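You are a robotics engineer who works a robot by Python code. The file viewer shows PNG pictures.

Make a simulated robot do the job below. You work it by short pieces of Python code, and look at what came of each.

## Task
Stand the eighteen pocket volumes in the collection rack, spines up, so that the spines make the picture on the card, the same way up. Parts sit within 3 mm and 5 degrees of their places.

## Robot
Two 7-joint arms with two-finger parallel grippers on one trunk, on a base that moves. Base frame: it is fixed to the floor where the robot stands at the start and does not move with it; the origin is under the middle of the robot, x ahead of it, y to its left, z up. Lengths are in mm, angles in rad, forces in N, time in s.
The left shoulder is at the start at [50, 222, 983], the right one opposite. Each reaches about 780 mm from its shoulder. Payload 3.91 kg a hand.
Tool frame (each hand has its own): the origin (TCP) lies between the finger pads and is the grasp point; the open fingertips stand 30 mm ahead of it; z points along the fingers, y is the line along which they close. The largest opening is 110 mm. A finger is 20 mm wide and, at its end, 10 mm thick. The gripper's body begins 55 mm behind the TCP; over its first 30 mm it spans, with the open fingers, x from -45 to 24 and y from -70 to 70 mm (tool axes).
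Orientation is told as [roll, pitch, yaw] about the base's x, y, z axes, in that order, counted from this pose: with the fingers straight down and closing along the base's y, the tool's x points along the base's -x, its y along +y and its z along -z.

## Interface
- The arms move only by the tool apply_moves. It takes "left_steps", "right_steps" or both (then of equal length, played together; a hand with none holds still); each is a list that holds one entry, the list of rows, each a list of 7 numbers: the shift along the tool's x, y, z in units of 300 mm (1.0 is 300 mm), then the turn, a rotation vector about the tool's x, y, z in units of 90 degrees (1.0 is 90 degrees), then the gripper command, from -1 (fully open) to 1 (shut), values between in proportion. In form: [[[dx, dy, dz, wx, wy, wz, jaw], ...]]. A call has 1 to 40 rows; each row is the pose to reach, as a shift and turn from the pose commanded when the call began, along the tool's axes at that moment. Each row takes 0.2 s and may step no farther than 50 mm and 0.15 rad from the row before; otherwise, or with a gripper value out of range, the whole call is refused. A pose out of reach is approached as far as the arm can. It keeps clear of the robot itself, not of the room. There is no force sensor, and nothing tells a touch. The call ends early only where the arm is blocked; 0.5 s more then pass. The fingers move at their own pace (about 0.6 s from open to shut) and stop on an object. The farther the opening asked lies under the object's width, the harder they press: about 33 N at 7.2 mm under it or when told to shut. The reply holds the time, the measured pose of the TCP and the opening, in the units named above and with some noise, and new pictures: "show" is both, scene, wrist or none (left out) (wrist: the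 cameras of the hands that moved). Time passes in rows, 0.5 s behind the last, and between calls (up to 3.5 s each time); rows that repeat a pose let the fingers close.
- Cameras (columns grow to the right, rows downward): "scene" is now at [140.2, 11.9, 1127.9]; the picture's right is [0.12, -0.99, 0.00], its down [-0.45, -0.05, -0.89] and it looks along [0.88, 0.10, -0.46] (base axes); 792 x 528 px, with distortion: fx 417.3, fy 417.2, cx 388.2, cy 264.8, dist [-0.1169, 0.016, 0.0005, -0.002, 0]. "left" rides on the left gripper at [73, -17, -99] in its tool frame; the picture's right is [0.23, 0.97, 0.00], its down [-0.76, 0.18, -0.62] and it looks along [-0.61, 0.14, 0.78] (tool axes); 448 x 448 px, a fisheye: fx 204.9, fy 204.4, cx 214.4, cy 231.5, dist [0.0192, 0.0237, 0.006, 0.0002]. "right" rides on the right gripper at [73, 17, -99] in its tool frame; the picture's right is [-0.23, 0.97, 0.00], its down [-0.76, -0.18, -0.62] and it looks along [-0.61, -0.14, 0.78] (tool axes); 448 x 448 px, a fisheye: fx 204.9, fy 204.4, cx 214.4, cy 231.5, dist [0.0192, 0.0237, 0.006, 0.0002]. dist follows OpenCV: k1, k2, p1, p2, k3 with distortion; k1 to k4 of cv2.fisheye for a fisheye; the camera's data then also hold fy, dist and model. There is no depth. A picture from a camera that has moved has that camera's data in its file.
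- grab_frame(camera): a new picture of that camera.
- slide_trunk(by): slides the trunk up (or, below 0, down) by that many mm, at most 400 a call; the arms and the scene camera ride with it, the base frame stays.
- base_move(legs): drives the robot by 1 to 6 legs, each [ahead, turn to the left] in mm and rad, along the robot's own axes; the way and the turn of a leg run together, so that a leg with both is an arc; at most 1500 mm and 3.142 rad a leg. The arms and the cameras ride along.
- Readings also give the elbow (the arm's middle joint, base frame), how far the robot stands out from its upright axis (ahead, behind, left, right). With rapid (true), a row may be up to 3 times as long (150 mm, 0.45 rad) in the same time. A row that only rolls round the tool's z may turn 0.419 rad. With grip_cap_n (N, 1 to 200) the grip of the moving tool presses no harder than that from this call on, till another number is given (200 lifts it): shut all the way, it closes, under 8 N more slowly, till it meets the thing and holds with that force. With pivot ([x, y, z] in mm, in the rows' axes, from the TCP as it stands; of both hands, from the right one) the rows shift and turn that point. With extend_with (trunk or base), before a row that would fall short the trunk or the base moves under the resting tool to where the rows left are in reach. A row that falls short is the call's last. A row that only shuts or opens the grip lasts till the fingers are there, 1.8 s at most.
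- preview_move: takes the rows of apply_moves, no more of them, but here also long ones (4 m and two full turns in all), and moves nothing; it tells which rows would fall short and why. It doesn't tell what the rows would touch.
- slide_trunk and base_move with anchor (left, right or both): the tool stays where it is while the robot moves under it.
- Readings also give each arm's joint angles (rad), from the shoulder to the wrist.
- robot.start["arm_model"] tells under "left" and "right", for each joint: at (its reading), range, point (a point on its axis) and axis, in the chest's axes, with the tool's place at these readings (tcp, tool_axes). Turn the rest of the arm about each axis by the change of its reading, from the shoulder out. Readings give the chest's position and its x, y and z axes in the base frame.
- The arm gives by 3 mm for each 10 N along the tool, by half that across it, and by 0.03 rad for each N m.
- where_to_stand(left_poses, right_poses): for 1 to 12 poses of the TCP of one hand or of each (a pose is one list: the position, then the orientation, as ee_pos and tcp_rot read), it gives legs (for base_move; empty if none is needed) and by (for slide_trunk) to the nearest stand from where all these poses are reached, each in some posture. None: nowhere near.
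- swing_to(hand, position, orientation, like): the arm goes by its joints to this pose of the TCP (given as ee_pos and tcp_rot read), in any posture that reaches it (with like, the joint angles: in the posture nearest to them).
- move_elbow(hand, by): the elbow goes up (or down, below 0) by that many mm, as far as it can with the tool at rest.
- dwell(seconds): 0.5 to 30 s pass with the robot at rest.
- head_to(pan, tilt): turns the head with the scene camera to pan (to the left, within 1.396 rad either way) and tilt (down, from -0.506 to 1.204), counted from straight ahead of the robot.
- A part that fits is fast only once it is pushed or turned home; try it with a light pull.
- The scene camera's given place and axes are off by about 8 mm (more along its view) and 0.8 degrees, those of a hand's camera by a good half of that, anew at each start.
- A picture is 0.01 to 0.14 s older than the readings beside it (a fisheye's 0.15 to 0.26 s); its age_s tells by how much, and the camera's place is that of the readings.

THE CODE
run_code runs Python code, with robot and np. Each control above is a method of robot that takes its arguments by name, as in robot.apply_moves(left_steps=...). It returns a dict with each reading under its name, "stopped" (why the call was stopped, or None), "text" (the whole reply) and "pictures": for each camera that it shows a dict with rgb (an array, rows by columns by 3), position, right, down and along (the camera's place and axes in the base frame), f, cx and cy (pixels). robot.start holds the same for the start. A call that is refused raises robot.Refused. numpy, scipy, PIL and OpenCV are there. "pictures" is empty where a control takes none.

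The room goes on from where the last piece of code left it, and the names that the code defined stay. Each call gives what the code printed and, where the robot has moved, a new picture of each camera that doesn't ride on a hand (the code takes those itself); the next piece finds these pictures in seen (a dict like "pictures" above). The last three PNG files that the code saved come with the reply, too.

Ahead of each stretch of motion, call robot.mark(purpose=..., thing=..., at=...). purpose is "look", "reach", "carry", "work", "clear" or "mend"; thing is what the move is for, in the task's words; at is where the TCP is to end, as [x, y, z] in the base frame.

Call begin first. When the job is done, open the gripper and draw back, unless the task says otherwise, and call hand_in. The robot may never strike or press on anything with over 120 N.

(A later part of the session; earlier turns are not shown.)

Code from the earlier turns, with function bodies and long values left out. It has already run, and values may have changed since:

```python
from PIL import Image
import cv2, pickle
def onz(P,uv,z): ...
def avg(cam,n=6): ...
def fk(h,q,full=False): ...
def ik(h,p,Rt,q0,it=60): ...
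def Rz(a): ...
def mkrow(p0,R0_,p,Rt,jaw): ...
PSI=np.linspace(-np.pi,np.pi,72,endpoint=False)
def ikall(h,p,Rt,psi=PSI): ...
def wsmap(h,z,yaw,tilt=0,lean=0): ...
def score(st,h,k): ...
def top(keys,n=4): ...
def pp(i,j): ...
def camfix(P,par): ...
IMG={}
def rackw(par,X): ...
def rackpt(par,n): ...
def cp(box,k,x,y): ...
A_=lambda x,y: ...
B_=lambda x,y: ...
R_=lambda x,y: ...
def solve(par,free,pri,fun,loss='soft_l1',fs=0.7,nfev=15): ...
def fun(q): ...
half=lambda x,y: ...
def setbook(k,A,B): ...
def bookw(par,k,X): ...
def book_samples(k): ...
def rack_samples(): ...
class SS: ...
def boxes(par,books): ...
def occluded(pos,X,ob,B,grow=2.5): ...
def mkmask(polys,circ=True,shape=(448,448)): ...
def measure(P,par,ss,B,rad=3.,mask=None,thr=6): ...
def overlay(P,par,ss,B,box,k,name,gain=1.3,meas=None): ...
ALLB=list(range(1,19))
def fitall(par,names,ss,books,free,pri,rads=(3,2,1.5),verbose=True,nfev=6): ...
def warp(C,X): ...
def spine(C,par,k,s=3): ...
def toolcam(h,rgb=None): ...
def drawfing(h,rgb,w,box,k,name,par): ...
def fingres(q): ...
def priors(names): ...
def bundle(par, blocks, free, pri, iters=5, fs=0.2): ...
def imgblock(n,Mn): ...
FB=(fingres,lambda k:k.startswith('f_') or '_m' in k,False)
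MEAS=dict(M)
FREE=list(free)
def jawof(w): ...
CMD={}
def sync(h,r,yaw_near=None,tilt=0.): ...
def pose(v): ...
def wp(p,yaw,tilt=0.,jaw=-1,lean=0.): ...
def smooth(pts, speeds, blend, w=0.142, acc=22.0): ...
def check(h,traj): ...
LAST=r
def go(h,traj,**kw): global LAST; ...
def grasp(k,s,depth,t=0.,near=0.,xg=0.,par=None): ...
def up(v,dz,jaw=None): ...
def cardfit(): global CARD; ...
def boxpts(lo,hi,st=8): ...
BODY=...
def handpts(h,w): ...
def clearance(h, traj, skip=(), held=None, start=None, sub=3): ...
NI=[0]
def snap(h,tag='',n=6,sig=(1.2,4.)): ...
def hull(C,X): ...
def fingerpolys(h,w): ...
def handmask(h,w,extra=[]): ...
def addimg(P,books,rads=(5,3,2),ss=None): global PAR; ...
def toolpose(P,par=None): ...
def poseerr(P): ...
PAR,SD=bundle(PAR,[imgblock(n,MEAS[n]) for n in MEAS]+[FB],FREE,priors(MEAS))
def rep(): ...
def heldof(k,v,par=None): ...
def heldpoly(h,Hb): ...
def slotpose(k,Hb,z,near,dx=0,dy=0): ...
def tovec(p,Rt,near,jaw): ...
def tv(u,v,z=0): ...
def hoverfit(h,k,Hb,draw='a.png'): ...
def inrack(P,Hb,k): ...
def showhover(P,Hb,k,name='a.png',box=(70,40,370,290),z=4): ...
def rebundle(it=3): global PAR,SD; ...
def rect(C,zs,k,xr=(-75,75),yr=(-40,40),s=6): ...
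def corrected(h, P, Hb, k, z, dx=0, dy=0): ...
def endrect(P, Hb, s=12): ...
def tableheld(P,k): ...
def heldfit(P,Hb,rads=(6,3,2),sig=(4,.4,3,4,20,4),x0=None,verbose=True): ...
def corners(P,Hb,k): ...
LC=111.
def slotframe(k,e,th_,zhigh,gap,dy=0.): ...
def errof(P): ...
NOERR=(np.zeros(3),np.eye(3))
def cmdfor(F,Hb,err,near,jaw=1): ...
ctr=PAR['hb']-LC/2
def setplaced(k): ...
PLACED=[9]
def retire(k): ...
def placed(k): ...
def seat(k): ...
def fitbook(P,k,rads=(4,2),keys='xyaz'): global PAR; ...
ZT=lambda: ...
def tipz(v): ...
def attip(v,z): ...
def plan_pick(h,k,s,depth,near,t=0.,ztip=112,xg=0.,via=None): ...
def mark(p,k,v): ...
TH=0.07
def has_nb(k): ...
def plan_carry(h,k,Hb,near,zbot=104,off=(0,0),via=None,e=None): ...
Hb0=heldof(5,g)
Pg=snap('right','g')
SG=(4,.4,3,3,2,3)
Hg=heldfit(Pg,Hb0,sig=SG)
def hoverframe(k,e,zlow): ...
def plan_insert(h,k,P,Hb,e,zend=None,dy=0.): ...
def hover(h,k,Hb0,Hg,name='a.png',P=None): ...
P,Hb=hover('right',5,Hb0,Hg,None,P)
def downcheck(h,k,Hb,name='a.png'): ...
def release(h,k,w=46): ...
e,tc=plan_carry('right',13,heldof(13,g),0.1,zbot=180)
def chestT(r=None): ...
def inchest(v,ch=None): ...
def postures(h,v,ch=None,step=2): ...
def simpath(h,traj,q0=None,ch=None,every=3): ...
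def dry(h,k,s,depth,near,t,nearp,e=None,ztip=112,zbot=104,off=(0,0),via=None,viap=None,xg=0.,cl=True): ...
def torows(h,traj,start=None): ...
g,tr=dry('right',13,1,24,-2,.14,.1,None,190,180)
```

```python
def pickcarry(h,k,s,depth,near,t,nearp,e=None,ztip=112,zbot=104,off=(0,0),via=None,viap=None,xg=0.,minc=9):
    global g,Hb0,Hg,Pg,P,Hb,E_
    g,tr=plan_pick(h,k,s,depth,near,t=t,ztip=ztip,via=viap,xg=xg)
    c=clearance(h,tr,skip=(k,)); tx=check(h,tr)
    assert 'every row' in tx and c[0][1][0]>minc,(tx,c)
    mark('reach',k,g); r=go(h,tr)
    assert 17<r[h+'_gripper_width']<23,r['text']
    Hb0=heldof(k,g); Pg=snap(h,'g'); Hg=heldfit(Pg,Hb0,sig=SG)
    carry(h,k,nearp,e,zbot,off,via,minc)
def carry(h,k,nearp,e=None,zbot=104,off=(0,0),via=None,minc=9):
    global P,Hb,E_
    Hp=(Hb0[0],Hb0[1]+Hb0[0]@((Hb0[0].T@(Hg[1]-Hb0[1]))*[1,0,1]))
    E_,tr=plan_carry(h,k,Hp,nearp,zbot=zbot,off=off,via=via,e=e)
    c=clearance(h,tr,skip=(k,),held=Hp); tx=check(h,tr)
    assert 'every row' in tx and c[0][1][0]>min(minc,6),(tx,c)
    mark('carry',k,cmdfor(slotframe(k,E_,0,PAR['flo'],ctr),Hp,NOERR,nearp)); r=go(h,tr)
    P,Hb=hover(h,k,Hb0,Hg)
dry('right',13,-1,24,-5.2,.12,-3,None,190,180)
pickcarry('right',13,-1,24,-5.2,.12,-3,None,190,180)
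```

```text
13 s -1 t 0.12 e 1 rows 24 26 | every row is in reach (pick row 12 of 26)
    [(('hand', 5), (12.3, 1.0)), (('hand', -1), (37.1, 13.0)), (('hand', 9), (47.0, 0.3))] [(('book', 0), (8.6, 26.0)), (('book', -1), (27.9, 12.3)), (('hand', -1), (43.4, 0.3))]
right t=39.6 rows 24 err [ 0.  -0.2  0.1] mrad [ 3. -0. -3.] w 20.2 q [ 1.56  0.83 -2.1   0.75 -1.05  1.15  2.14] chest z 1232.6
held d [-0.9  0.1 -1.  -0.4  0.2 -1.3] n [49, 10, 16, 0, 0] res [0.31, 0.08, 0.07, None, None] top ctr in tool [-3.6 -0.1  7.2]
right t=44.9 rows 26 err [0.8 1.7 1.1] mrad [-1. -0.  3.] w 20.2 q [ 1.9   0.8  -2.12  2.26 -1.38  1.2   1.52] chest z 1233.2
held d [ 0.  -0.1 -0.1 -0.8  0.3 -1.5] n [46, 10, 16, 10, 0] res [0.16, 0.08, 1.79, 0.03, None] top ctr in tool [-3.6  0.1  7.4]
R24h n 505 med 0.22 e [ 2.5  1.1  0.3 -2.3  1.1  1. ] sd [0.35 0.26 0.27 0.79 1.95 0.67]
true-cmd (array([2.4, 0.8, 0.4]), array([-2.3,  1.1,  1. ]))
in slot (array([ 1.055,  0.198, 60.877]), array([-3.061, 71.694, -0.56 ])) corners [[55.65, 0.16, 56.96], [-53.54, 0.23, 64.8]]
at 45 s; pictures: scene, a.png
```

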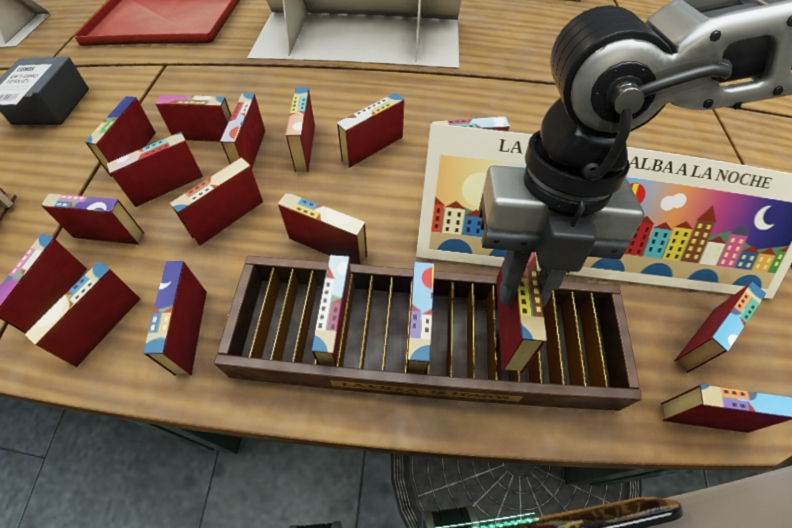

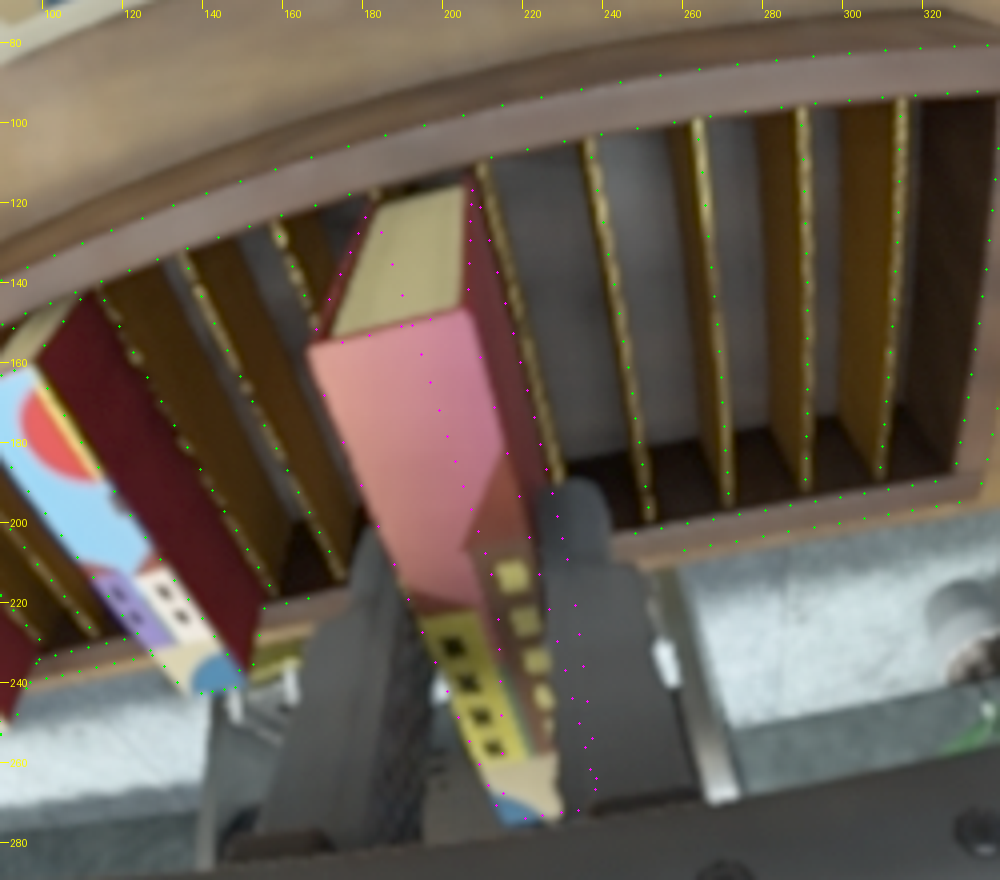

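```python
def hoverframe(k,e,zlow):
    F=slotframe(k,e,TH,PAR['rim']+7,2.8); dz=zlow-(PAR['rim']+7-LC*np.sin(TH))
    return F[0],F[1]+[0,0,dz]
def plan_insert(h,k,P,Hb,e,zend=None,dy=0.):
    E=errof(P); rim=PAR['rim']; ctr=PAR['hb']-LC/2; near=CMD[h][3]; zend=PAR['flo']-.3 if zend is None else zend
    z0=corners(P,Hb,k)[:,2].min(); Fs=[]
    lows=[rim+3.2] if z0<rim+15 else [z0-5]+list(np.linspace(z0-5,rim+3.2,4)[1:])
    for z in lows: F=hoverframe(k,e,z); Fs.append((F[0],F[1]+tv(0,dy)))
    q=[(TH,rim+7,2.8),(TH,rim+4,.4),(TH,rim+1.2,-.9),(TH,rim-3,-.8),(TH*.75,rim-9,.2)]
    q+=[(TH*.35,rim-19,.7),(0,rim-30,ctr),(0,zend+2.5,ctr),(0,zend,ctr)] if zend<14 else [(TH*.35,(rim-9+zend)/2,.7),(0,zend+1.5,ctr),(0,zend,ctr)]
    Fs+=[slotframe(k,e,*a,dy=dy) for a in q]
    return [cmdfor(F,Hb,E,near) for F in Fs]
tr=plan_insert('right',13,P,Hb,E_); print(check('right',tr))
r=go('right',tr)
Pd,H2=downcheck('right',13,Hb)
```

```text
every row is in reach
right t=47.3 rows 10 err [ 1.2  0.7 -0. ] mrad [4. 2. 3.] w 20.2 q [ 1.78  0.77 -2.2   2.29 -1.65  1.09  1.66] chest z 1233.2
R25d n 348 med 0.26 e [ 2.2 -0.2  0.9  3.8  4.1  2.7] sd [0.28 0.23 0.26 0.93 2.1  0.81]
held d [-0.4  0.2 -0.7  1.8  3.6  0.1] n [48, 10, 12, 0, 0] res [0.15, 0.07, 0.41, None, None] top ctr in tool [-3.8 -0.2  8.1]
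true-cmd (array([ 1.8, -0.1,  1.3]), array([3.8, 4.1, 2.7])) corners [[53.34, 0.14, 7.8], [-56.12, -0.06, 8.43]]
at 47 s; pictures: scene, a.png
```

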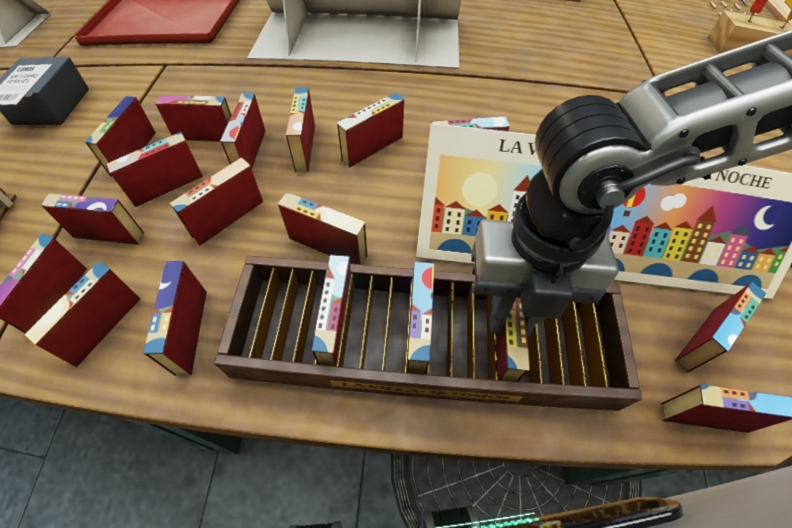

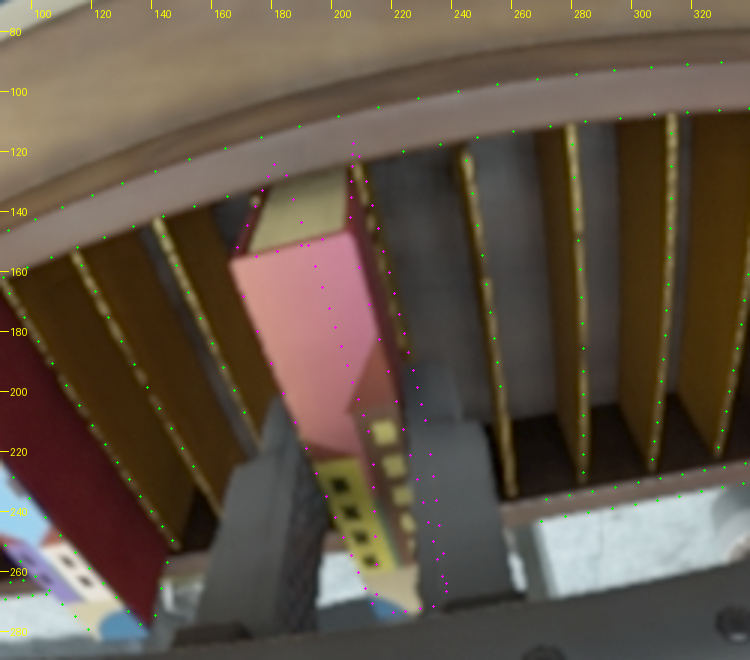

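```python
release('right',13)
def viapt(u,v,ztip,yaw,tilt=0.,jaw=jawof(46)):
    w=wp(tv(u,v,0),yaw,tilt,jaw); return attip(w,ztip)
vp=viapt(705,-215,115,-1.9); vc=viapt(712,-190,104+50,-1.55,0,1)
g,tr=dry('right',7,-1,24,-.7,0,-3,None,112,104,via=vc,viap=vp)
simpath('right',tr,every=3);
```

```text
right t=47.9 rows 1 err [ 1.2  0.7 -0.1] mrad [4. 2. 3.] w 45.3 q [ 1.78  0.77 -2.2   2.29 -1.65  1.09  1.66] chest z 1233.3
7 s -1 t 0 e 1 rows 22 24 | every row is in reach (pick row 11 of 24)
    [(('hand', 13), (9.8, 1.3)), (('hand', 0), (48.0, 0.3)), (('hand', 9), (48.3, 0.3))] [(('book', 0), (8.7, 22.0)), (('book', 13), (21.8, 11.3)), (('book', 9), (21.9, 18.7))]
0 [ 1.82  0.78 -2.18  2.31 -1.61  1.12  1.66] 0.0 0.0 elbow [ 269. -420.   43.]
3 [ 1.96  0.95 -2.18  2.37 -1.54  1.24  1.18] 0.0 0.0 elbow [ 227. -455.   59.]
6 [ 2.02  1.16 -2.24  2.38 -1.61  1.3   0.58] 0.0 0.0 elbow [ 174. -489.   46.]
9 [ 2.09  1.4  -2.29  2.37 -1.66  1.38 -0.05] 0.0 0.0 elbow [ 113. -513.   21.]
12 [ 2.13  1.63 -2.28  2.34 -1.7   1.48 -0.7 ] 0.0 0.0 elbow [  54. -520.  -13.]
15 [ 2.13  1.84 -2.22  2.29 -1.75  1.58 -1.35] 0.0 0.0 elbow [   3. -514.  -43.]
18 [ 2.07  1.92 -2.29  2.21 -1.85  1.47 -1.78] 0.0 0.0 elbow [ -21. -507.  -53.]
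21 [ 2.06  1.9  -2.35  2.18 -1.88  1.41 -1.78] 0.0 0.0 elbow [ -18. -508.  -51.]
at 48 s; pictures: scene
```

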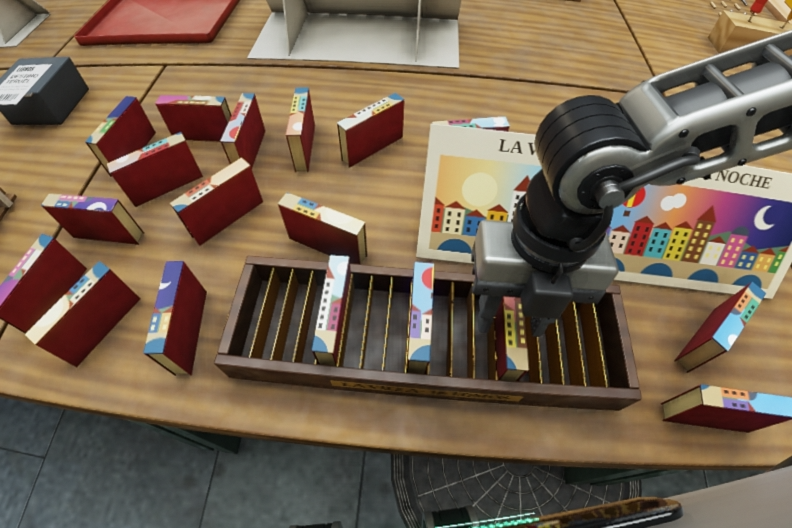

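```python
pickcarry('right',7,-1,24,-.7,0,-3,None,112,104,via=vc,viap=vp)
```

```text
right t=52.9 rows 22 err [0.2 0.6 0.3] mrad [ 1. -2. -1.] w 20.5 q [ 1.86  1.86 -2.2   2.19 -1.84  1.34 -1.76] chest z 1231.5
held d [ 0.5 -0.1 -2.7  2.8 -0.   0.1] n [46, 10, 16, 0, 0] res [0.38, 0.05, 0.4, None, None] top ctr in tool [0.5 0.1 8.7]
right t=57.8 rows 24 err [ 1.  -0.7 -0.8] mrad [-1.  2.  5.] w 20.6 q [ 1.77  0.31 -1.9   2.04 -1.44  1.23  1.85] chest z 1229.3
held d [ 0.3 -0.   0.9  1.9  0.4 -0. ] n [43, 10, 16, 10, 0] res [0.37, 0.11, 0.19, 0.04, None] top ctr in tool [0.8 0.  7.8]
R27h n 511 med 0.19 e [ 0.5 -0.1 -0.1 -5.8  1.8  2.6] sd [0.36 0.22 0.22 0.73 1.92 0.65]
true-cmd (array([ 0.3, -0.9, -0. ]), array([-5.8,  1.8,  2.6]))
in slot (array([-1.369, -1.238, 61.479]), array([-3.725, 72.845,  2.374])) corners [[53.22, -1.12, 57.5], [-55.96, -1.36, 65.46]]
at 58 s; pictures: scene, a.png
```

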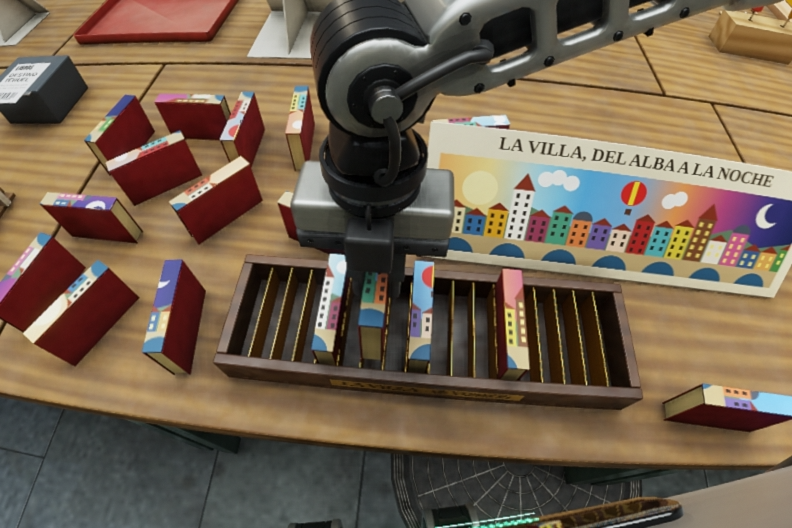

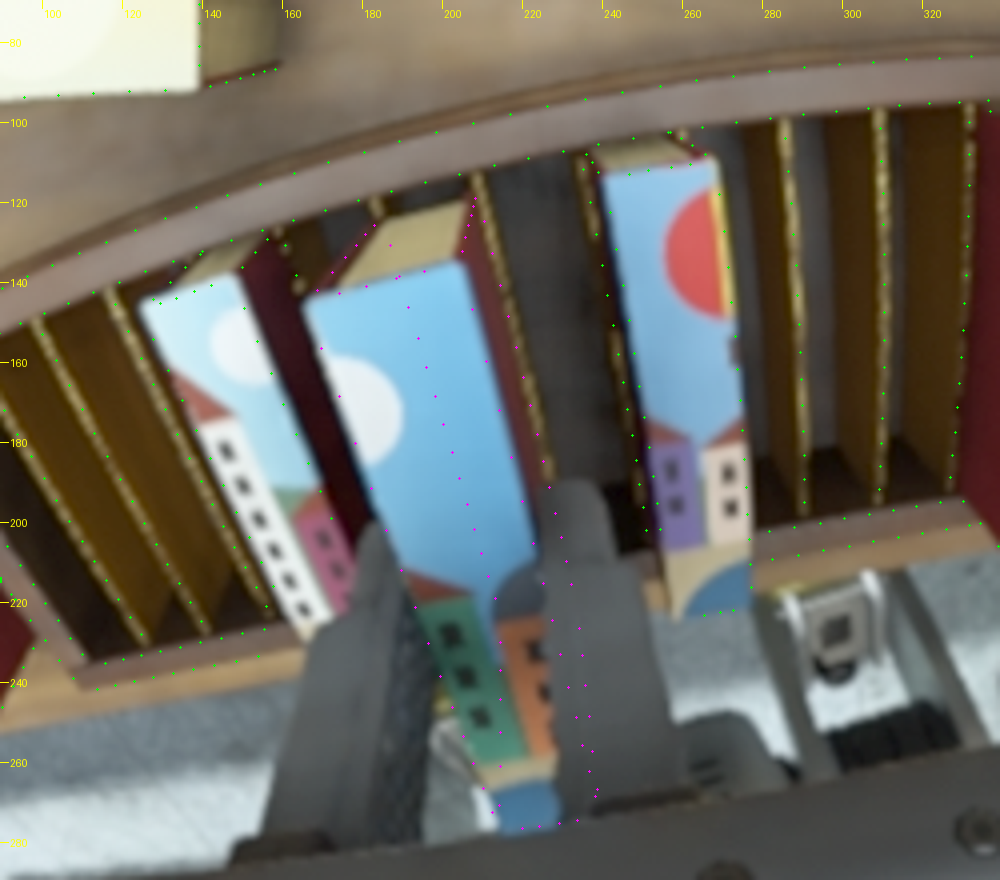

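```python
def seatres(q):
    out=[]
    for k in PLACED:
        d=Rz(q['ra']).T@(bookw(q,k,(0,0,0))-rackw(q,(0,(9.5-k)*q['pitch'],q['flo'])))
        out+=[d[0]/.8,d[1]/.7,d[2]/.5,(q['b%d_a'%k]-q['ra'])/.006]
    return np.array(out)*.5
PB=(seatres,lambda k:(k[0]=='b' and k[1].isdigit() and int(k[1:k.index('_')]) in PLACED) or k in('rx','ry','ra','pitch','flo'),False)
def scene_ss(books): return SS(rack_samples()+sum([[s for s in book_samples(k) if k not in PLACED or s[3] in('top','end')] for k in books],[]))
def rebundle(it=3):
    global PAR,SD
    PAR,SD=bundle(PAR,[imgblock(n,MEAS[n]) for n in MEAS]+[FB,PB],FREE+['b%d_%s'%(k,c) for k in PLACED for c in 'xyaz'],priors(MEAS),iters=it)
def local(P,it=4):
    global PAR
    n=P['name']; ns=[m for m in MEAS if m==n or np.isin(MEAS[m][0].ob,PLACED).any()]
    pri={k:v for k,v in priors(ns).items() if '_e' in k}
    PAR,sd=bundle(PAR,[imgblock(m,MEAS[m]) for m in ns]+[PB],['b%d_%s'%(k,c) for k in PLACED for c in 'xyaz'],pri,iters=it); return sd
def divres(P,k):
    s_,uv,nn=MEAS[P['name']]; m=s_.kind=='div'; C=camfix(P,PAR); X=onz(C,uv[m],PAR['zt']+PAR['hd']); Y=((X-rackw(PAR,(0,0,0)))@Rz(PAR['ra']))[:,1]-s_.u[m,1]*PAR['pitch']
    j=9-s_.u[m,1].astype(int); print('divider resid (j|j+1):',{int(a):round(float(np.median(Y[j==a])),2) for a in np.unique(j) if abs(a+.5-k)<5})
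def hover(h,k,Hb0,Hg,name='a.png',P=None):
    P=P or snap(h,'h'); d=Hb0[0].T@(Hg[1]-Hb0[1]); Hp=(Hb0[0],Hb0[1]+Hb0[0]@[d[0],0,d[2]])
    Hb=heldfit(P,Hp,sig=(2,.4,2,3,20,4)); others=[j for j in ALLB if j!=k]
    P['mask']=handmask(h,20,[heldpoly(h,Hb)]); addimg(P,others,ss=scene_ss(others)); local(P)
    MEAS[P['name']]=measure(P,PAR,scene_ss(others),boxes(PAR,others),1.5); local(P); print('true-cmd',poseerr(P)); divres(P,k)
    print('in slot',inrack(P,Hb,k),'corners',corners(P,Hb,k).tolist())
    if name: showhover(P,Hb,k,name,(90,70,340,290),4)
    return P,Hb
for n in ('R21h','R24h'):
    s_,uv,nn=MEAS[n]; m=~(np.isin(s_.ob,PLACED)&np.isin(s_.kind,['bot','vert'])); MEAS[n]=(s_.sub(m),uv[m],nn[m])
P,Hb=hover('right',7,Hb0,Hg,None,P)
rebundle(); rep(); print({k:seat(k) for k in PLACED})
P,Hb=hover('right',7,Hb0,Hg,None,P)
def armmask(P,h):
    C=camfix(P,PAR); p,Rt=pose(CMD[h]); c,Rc=chestT(); pts=fk(h,LAST[h+'_joint angles'],True)[2]@Rc.T+c
    sph=np.array([v for v in boxpts((-1,-1,-1),(1,1,1),.5)]); sph/=np.linalg.norm(sph,axis=1)[:,None]
    M=np.ones(P['rgb'].shape[:2],np.uint8)
    def blob(X):
        X=X[((X-C['position'])@C['along'])>.55*np.linalg.norm(X-C['position'],axis=1)]
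        if len(X)>2: cv2.fillPoly(M,[hull(C,X)],0)
    blob(BODY[h]@Rt.T+p); blob(boxpts((-12,-45,-55),(12,45,30))@Rt.T+p); blob(boxpts((-57,-12,0),(57,12,95))@Rt.T+p)
    for a,b in ((5,5),(5,3),(3,1)):
        for t in np.linspace(0,1,6): blob(pts[a]*(1-t)+pts[b]*t+sph*65)
    return cv2.erode(M,np.ones((9,9),np.uint8))>0
def scenesnap(skip=()):
    S=avg('scene'); NI[0]+=1; S.update(name='S%d'%(NI[0]+10),cam='scene'); IMG[S['name']]=S
    S['mask']=armmask(S,'left')&armmask(S,'right'); bs=[j for j in ALLB if j not in skip]; addimg(S,bs,rads=(3,1.5),ss=scene_ss(bs)); local(S); return S
Sx=scenesnap((7,))
Image.fromarray(np.hstack([rect(camfix(P,PAR),PAR['hd'],7),rect(camfix(P,PAR),57.5,7),rect(camfix(Sx,PAR),PAR['hd'],7),rect(camfix(Sx,PAR),65.5,7)])).save('a.png')
```

```text
held d [ 0.3 -0.   0.9  1.9  0.4 -0. ] n [43, 10, 16, 10, 0] res [0.37, 0.11, 0.19, 0.04, None] top ctr in tool [0.8 0.  7.8]
R27h n 504 med 0.19 e [ 0.5 -0.1 -0.1 -5.8  1.8  2.7] sd [0.36 0.22 0.22 0.73 1.92 0.66]
true-cmd (array([ 0.3, -1.1, -0. ]), array([-5.2,  1.9,  2.5]))
divider resid (j|j+1): {2: 0.08, 3: 0.11, 10: -0.11, 11: -0.1}
in slot (array([-1.411, -1.41 , 61.454]), array([-3.095, 72.846,  2.269])) corners [[53.18, -1.29, 57.47], [-56.0, -1.53, 65.44]]
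zt=859.80(0.8) rx=650.71(0.4) ry=75.95(0.4) ra=0.1229(0.0) ha=210.51(0.3) hb=56.60(0.1) wall=10.18(0.1) rim=48.75(0.1) hd=45.34(0.2) pitch=23.36(0.0) flo=8.14(0.2) L=109.44(0.2) T=20.79(0.1) H=74.05(0.1) scene_m0=1.97(0.8) scene_m1=2.79(0.8) scene_m2=8.60(0.9) scene_m3=-16.26(0.8) scene_m4=6.17(1.1) scene_m5=2.22(1.1) left_m0=-4.70(0.3) left_m1=1.57(0.5) left_m2=3.50(1.0) left_m3=1.58(1.5) left_m4=-5.25(1.4) left_m5=2.26(1.2) right_m0=3.36(0.3) right_m1=-3.46(0.4) right_m2=-2.08(0.8) right_m3=-3.86(1.1) right_m4=-8.30(1.1) right_m5=0.55(1.2) f_w=-0.54(0.2) f_o=1.47(0.3) f_z=-0.18(0.5)
{9: (array([0.79, 0.45, 8.16]), -1.2), 5: (array([ 0.92, -0.29,  7.98]), -1.3), 13: (array([-0.11, -0.16,  8.15]), -0.5)}
held d [ 0.6 -0.   1.4  1.5  0.7 -0.4] n [43, 10, 16, 10, 0] res [0.4, 0.1, 0.14, 0.04, None] top ctr in tool [1.1 0.  7.3]
R27h n 505 med 0.16 e [-0.2 -0.5  0.  -4.8  1.8  2.3] sd [0.35 0.21 0.21 0.71 1.89 0.63]
true-cmd (array([-0.4, -1.1,  0.1]), array([-4.9,  1.8,  2.3]))
divider resid (j|j+1): {2: 0.03, 3: 0.07, 10: -0.08, 11: -0.07}
in slot (array([-1.39 , -1.357, 61.45 ]), array([-3.207, 73.087,  2.389])) corners [[53.19, -1.23, 57.45], [-55.96, -1.48, 65.45]]
S28 n 885 med 0.16 e [ 0.1  0.1 -0.3 -0.  -0.1  0.1] sd [0.31 0.29 0.21 0.49 0.71 0.29]
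at 58 s; pictures: a.png
```

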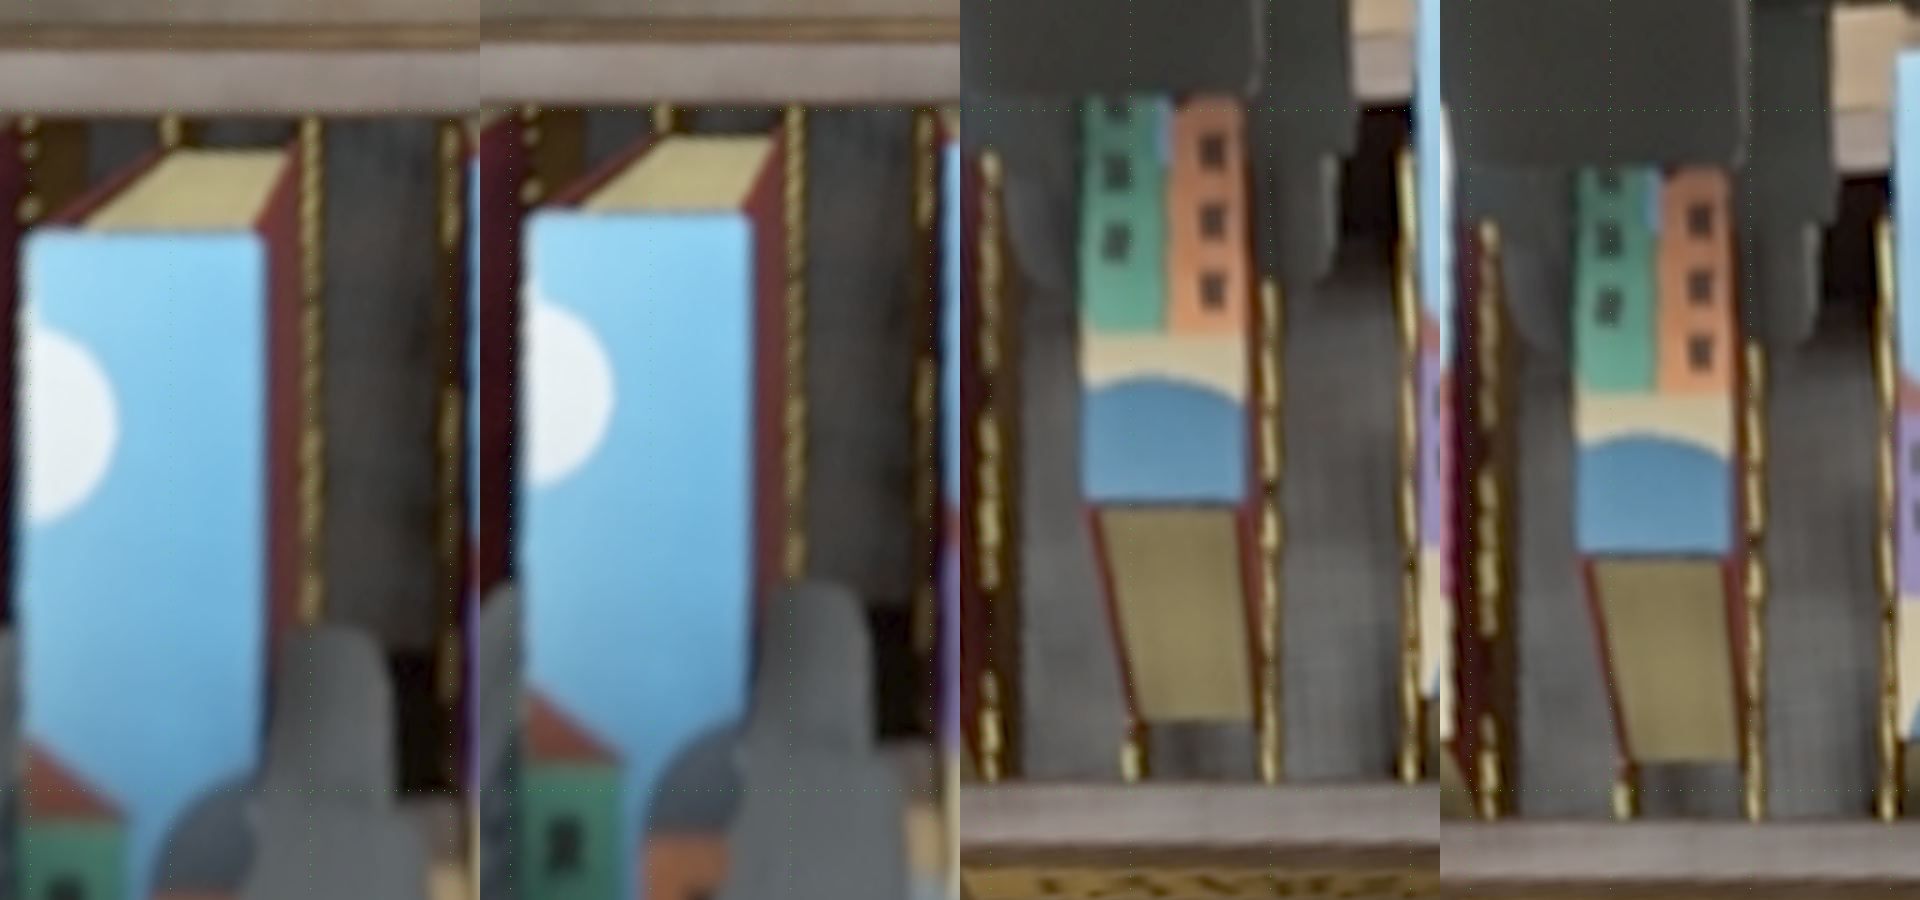

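```python
tr=plan_insert('right',7,P,Hb,E_,dy=-0.25); print(check('right',tr))
r=go('right',tr)
Pd,H2=downcheck('right',7,Hb)
```

```text
every row is in reach
right t=60.1 rows 10 err [ 0.8 -0.5 -1.3] mrad [3. 5. 3.] w 20.5 q [ 1.7   0.25 -2.02  2.05 -1.65  1.14  1.98] chest z 1228.9
R29d n 362 med 0.2 e [ 0.2 -1.4  1.8  2.6  1.7 -0.1] sd [0.27 0.18 0.19 0.77 1.91 0.74]
held d [  0.4  -0.1   0.3   0.4 -11.5  -0. ] n [47, 10, 15, 0, 0] res [0.2, 0.12, 0.08, None, None] top ctr in tool [1.4 0.2 7.1]
true-cmd (array([ 0. , -1.1,  1.9]), array([ 2.6,  1.7, -0.1])) corners [[56.36, 0.07, 10.64], [-53.07, 0.35, 9.25]]
at 60 s; pictures: scene, a.png
```

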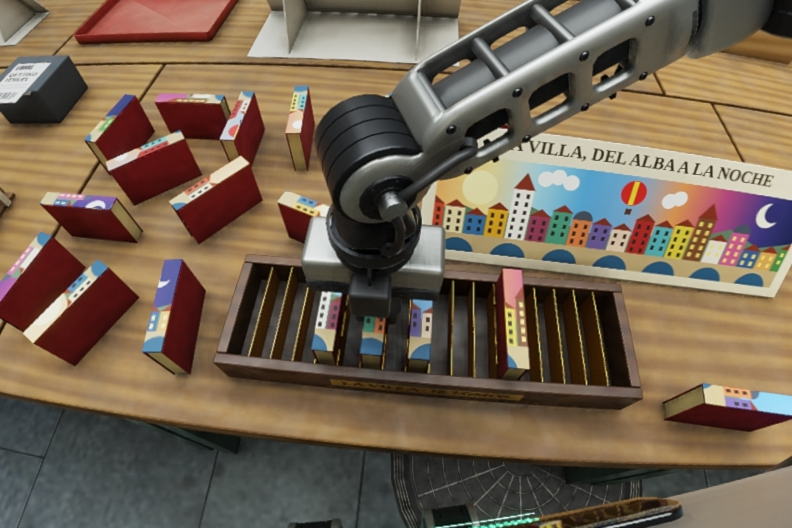

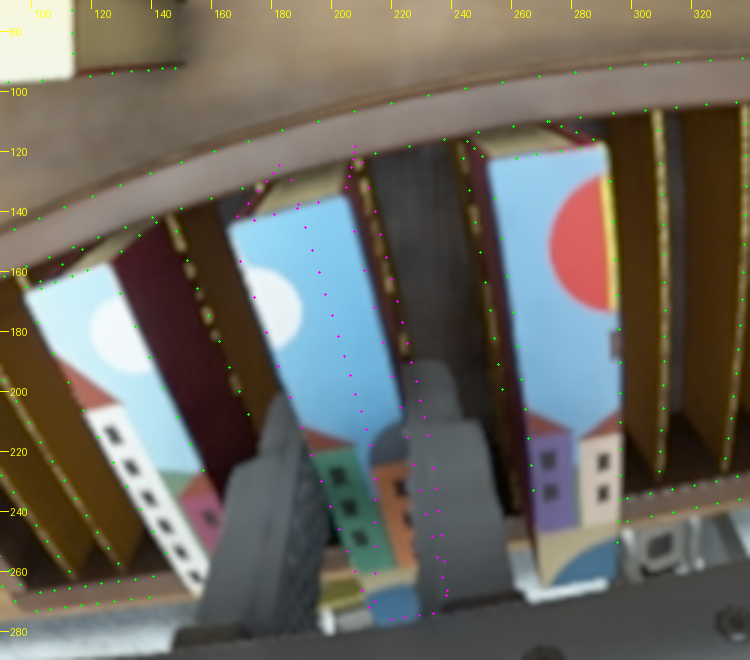

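```python
release('right',7,34)
def plan_pick(h,k,s,depth,near,t=0.,ztip=112,xg=0.,via=None):
    g=grasp(k,s,depth,t,near,xg); c=CMD[h].copy()
    pts=[CMD[h]]; sp=[]; bl=[]
    if tipz(c)<ztip-5:
        c[6]=(c[6]+g[6])/2; pts.append(attip(c,ztip)); sp.append(34 if ztip<130 else 45); bl.append((min(ztip-tipz(c)-15,ztip-92),70))
    if via is not None: pts.append(via); sp.append(48); bl.append((80,80))
    pts+= [attip(g,ztip),g]; sp+=[48,34]; bl.append((70,ztip-90))
    tr=smooth(pts,sp,bl); return g,tr+[g.copy(),up(g,0,1)]
g,tr=dry('right',3,1,24,-1.8,0,.1,None,115,104)
pickcarry('right',3,1,24,-1.8,0,.1,None,115,104,minc=4.5)
```

```text
right t=60.7 rows 1 err [ 1.3 -0.4 -1.3] mrad [3. 5. 3.] w 34.0 q [ 1.7   0.25 -2.02  2.05 -1.65  1.14  1.98] chest z 1228.9
3 s 1 t 0 e -1 rows 15 21 | every row is in reach (pick row 8 of 20)
    [(('hand', 7), (5.9, 0.3)), (('hand', 5), (6.0, 1.3)), (('hand', 9), (9.0, 1.0))] [(('book', 0), (8.7, 19.0)), (('book', 5), (25.5, 11.3)), (('hand', 0), (31.4, 0.3))]
right t=64.7 rows 15 err [ 0.8 -0.2 -0.7] mrad [-3. -0.  0.] w 20.6 q [ 1.56  0.05 -1.91  1.37 -1.51  1.24  0.28] chest z 1233.7
held d [-0.6  0.2 -0.4 -0.6 -0.4 -0.4] n [47, 10, 16, 10, 0] res [0.13, 0.11, 0.06, 0.12, None] top ctr in tool [0.6 0.2 6.4]
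right t=69.0 rows 21 err [ 0.4  1.2 -0.7] mrad [-0.  1.  3.] w 20.6 q [ 1.66 -0.01 -1.79  1.79 -1.59  1.37 -1.15] chest z 1232.5
held d [-0.1  0.3  0.5  1.2  1.   1.3] n [47, 10, 16, 10, 0] res [0.18, 0.05, 1.89, 0.06, None] top ctr in tool [0.7 0.3 5.9]
R31h n 558 med 0.21 e [-0.4 -0.9 -0.2 -1.8  0.2  2.4] sd [0.3  0.23 0.22 0.67 1.52 0.6 ]
true-cmd (array([-0.4, -0.8, -0.2]), array([-1.8,  0. ,  2.4]))
divider resid (j|j+1): {1: -0.05}
in slot (array([ 0.88 , -0.538, 60.849]), array([ -0.611, -68.754,   3.871])) corners [[55.47, -0.32, 64.61], [-53.71, -0.75, 57.09]]
at 69 s; pictures: scene, a.png
```

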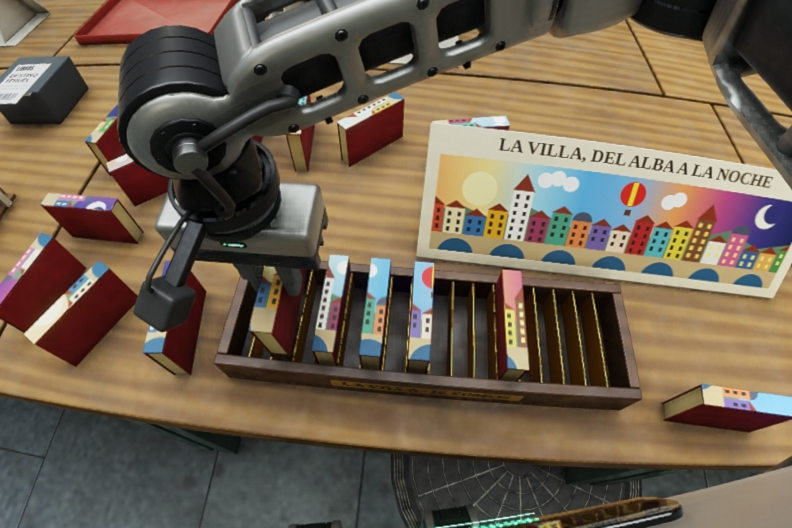

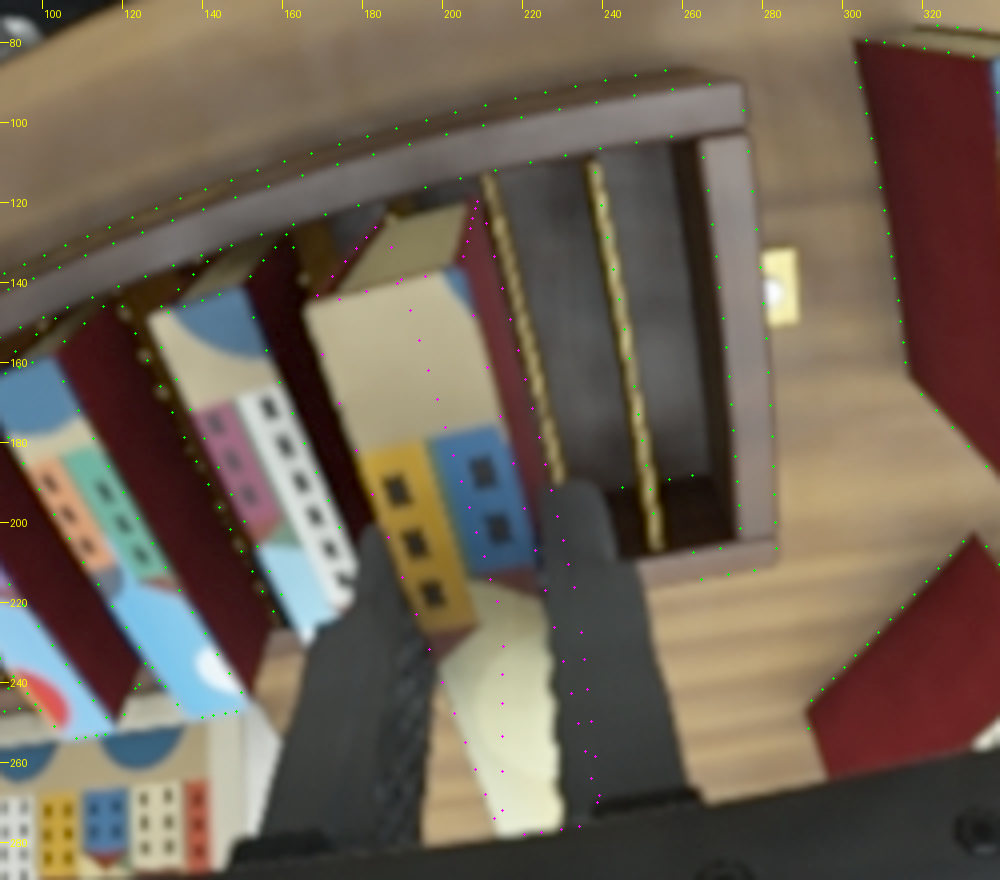

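```python
def insert(h,k,zend=None,dy=0.):
    global Pd,H2
    tr=plan_insert(h,k,P,Hb,E_,zend,dy); tx=check(h,tr); assert 'every row' in tx,tx
    go(h,tr); Pd,H2=downcheck(h,k,Hb)
insert('right',3)
```

```text
right t=71.3 rows 10 err [1.2 0.8 0.7] mrad [1. 1. 5.] w 20.6 q [ 1.55 -0.   -1.86  1.71 -1.64  1.29 -1.22] chest z 1232.5
R32d n 374 med 0.2 e [ 0.5 -1.4  2.5  0.7 -0.   0.7] sd [0.25 0.2  0.18 0.76 1.63 0.68]
held d [-0.3  0.2  0.6  2.7  5.4 -0.1] n [46, 10, 16, 0, 0] res [0.1, 0.1, 0.38, None, None] top ctr in tool [1.  0.5 5.3]
true-cmd (array([ 0.5, -1.3,  2.5]), array([ 0.7, -0. ,  0.7])) corners [[54.89, -0.07, 10.95], [-54.56, 0.13, 11.51]]
at 71 s; pictures: scene, a.png
```

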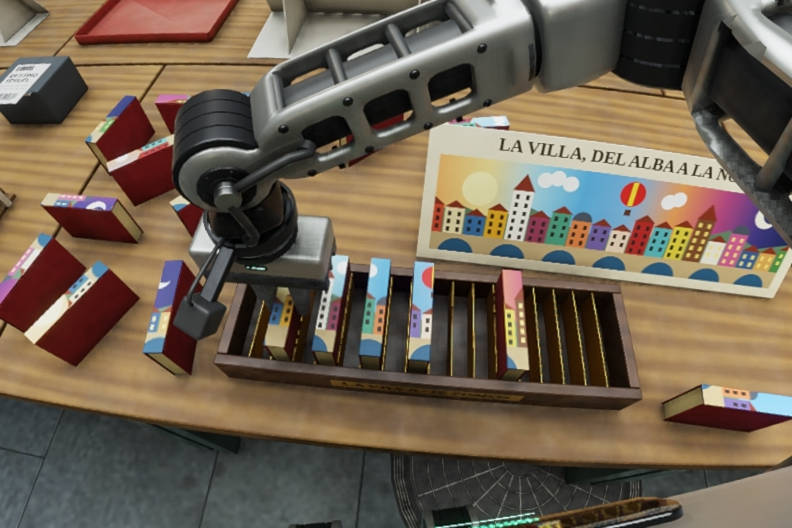

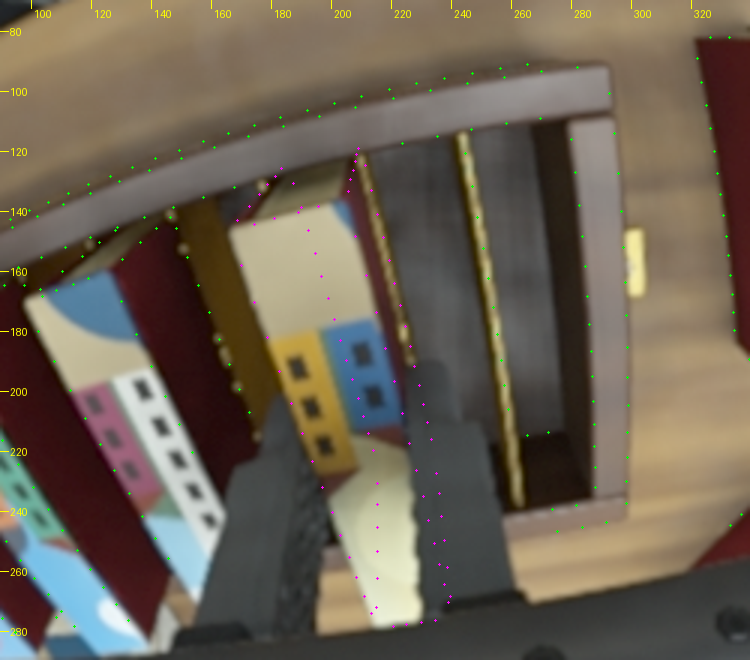

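```python
release('right',3,34)
g,tr=dry('right',6,1,12,-1.2,0,.1,None,190,180)
pickcarry('right',6,1,12,-1.2,0,.1,None,190,180,minc=4.5)
```

```text
right t=71.9 rows 1 err [1.  0.8 0.7] mrad [1. 1. 5.] w 33.3 q [ 1.55 -0.   -1.86  1.71 -1.64  1.29 -1.22] chest z 1232.5
6 s 1 t 0 e -1 rows 18 19 | every row is in reach (pick row 9 of 20)
    [(('hand', 3), (6.2, 0.3)), (('hand', 5), (9.9, 1.0)), (('hand', -1), (28.6, 18.0))] [(('book', 5), (8.3, 19.0)), (('book', 7), (8.4, 19.0)), (('hand', -1), (28.6, 0.3))]
right t=76.0 rows 18 err [ 1.9 -0.9  1.2] mrad [-2. -3.  0.] w 20.2 q [ 1.5   0.37 -1.8   0.93 -1.47  1.33 -1.04] chest z 1233.6
held d [-1.3  0.3 -3.6 -2.5 -0.6 -0.9] n [53, 10, 16, 9, 2] res [0.21, 0.22, 0.35, 0.16, 1.2] top ctr in tool [ 1.3  0.3 21.6]
right t=79.9 rows 19 err [1.9 0.5 0.9] mrad [-1.  3.  1.] w 20.2 q [ 1.78  0.24 -1.71  2.06 -1.5   1.43 -1.14] chest z 1230.0
held d [-0.2  0.1  0.6 -2.6  2.8 -0.2] n [54, 10, 16, 10, 3] res [0.22, 0.09, 0.33, 0.05, 0.98] top ctr in tool [ 1.4  0.1 21. ]
R34h n 710 med 0.21 e [ 1.5 -0.4  1.  -3.9  1.  -2.9] sd [0.35 0.27 0.23 0.7  1.44 0.54]
true-cmd (array([ 1.5, -1.2,  0.9]), array([-3.6,  1.3, -2.9]))
divider resid (j|j+1): {1: 0.13, 10: -0.14}
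in slot (array([ 2.338, -1.719, 95.567]), array([ -6.064, -65.481,  -3.077])) corners [[56.94, -1.88, 99.15], [-52.27, -1.56, 91.99]]
at 80 s; pictures: scene, a.png
```

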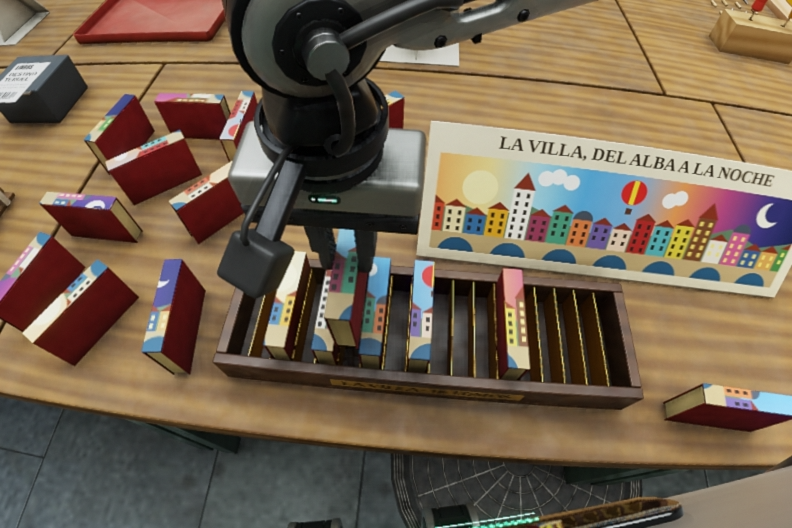

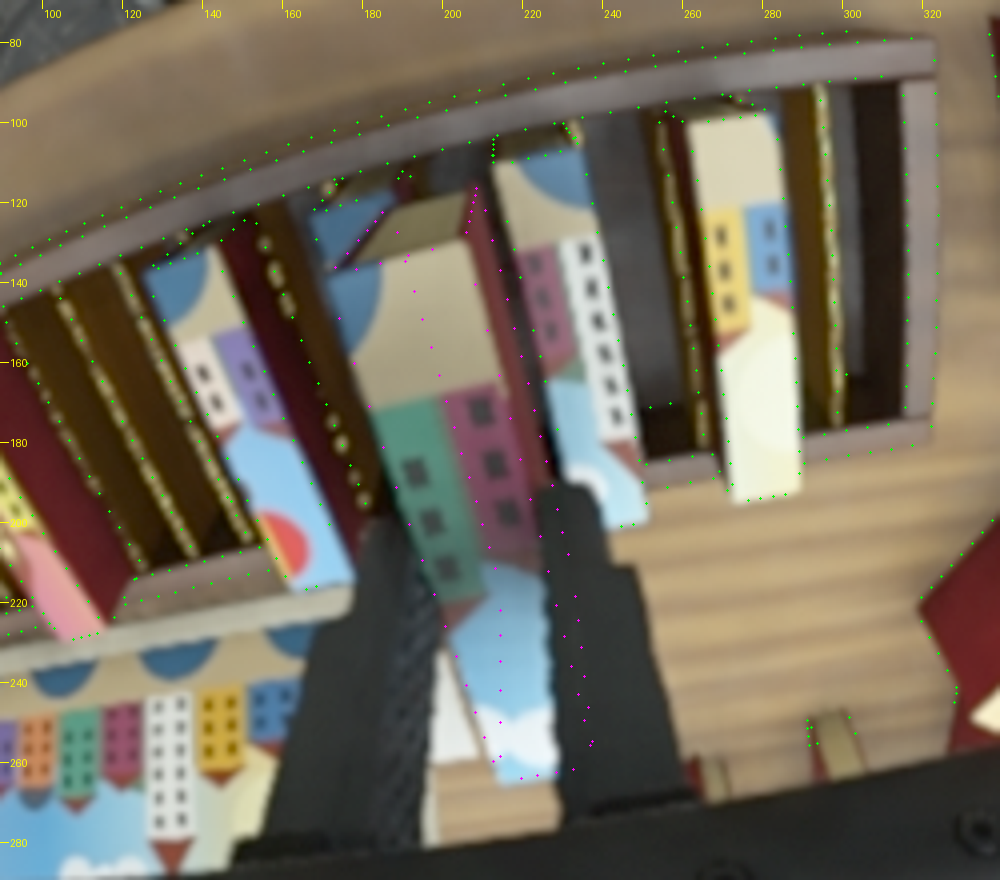

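```python
def between(h,k):
    global P,Hb
    E=errof(P); z0=corners(P,Hb,k)[:,2].min(); zs=[z0-2.5,z0-9,z0-20,PAR['rim']+13,PAR['rim']+8]
    tr=[cmdfor(hoverframe(k,E_,z),Hb,E,CMD[h][3]) for z in zs]; tr+=[tr[-1]]*2
    tx=check(h,tr); assert 'every row' in tx,tx
    go(h,tr); P,Hb=hover(h,k,Hb0,Hb)
def zrelease(Hb,gap=1.8):
    zt_=min((Hb[0].T@(np.array([x,0,30.])-Hb[1]))[2] for x in (-10,10)); return PAR['flo']+PAR['H']+gap-zt_
between('right',6); print(zrelease(Hb))
```

```text
right t=81.4 rows 7 err [1.6 0.3 1.6] mrad [-1. -1.  1.] w 20.2 q [ 1.71  0.22 -1.78  2.06 -1.6   1.38 -1.12] chest z 1230.0
held d [ 0.   0.4  1.   2.   2.2 -1.3] n [54, 10, 16, 10, 2] res [0.25, 0.14, 0.9, 0.03, 0.23] top ctr in tool [ 1.6  0.4 19.9]
R35h n 610 med 0.19 e [ 1.7 -0.8 -0.2 -1.4  0.4 -1.4] sd [0.3  0.21 0.21 0.64 1.44 0.56]
true-cmd (array([ 1.6, -1.1, -0.2]), array([-1.4,  0.4, -1.5]))
divider resid (j|j+1): {1: -0.0, 10: -0.04}
in slot (array([ 1.675,  0.816, 60.561]), array([  6.738, -71.77 ,   0.398])) corners [[56.26, 0.82, 64.48], [-52.91, 0.81, 56.64]]
20.013743057539017
at 81 s; pictures: scene, a.png
```

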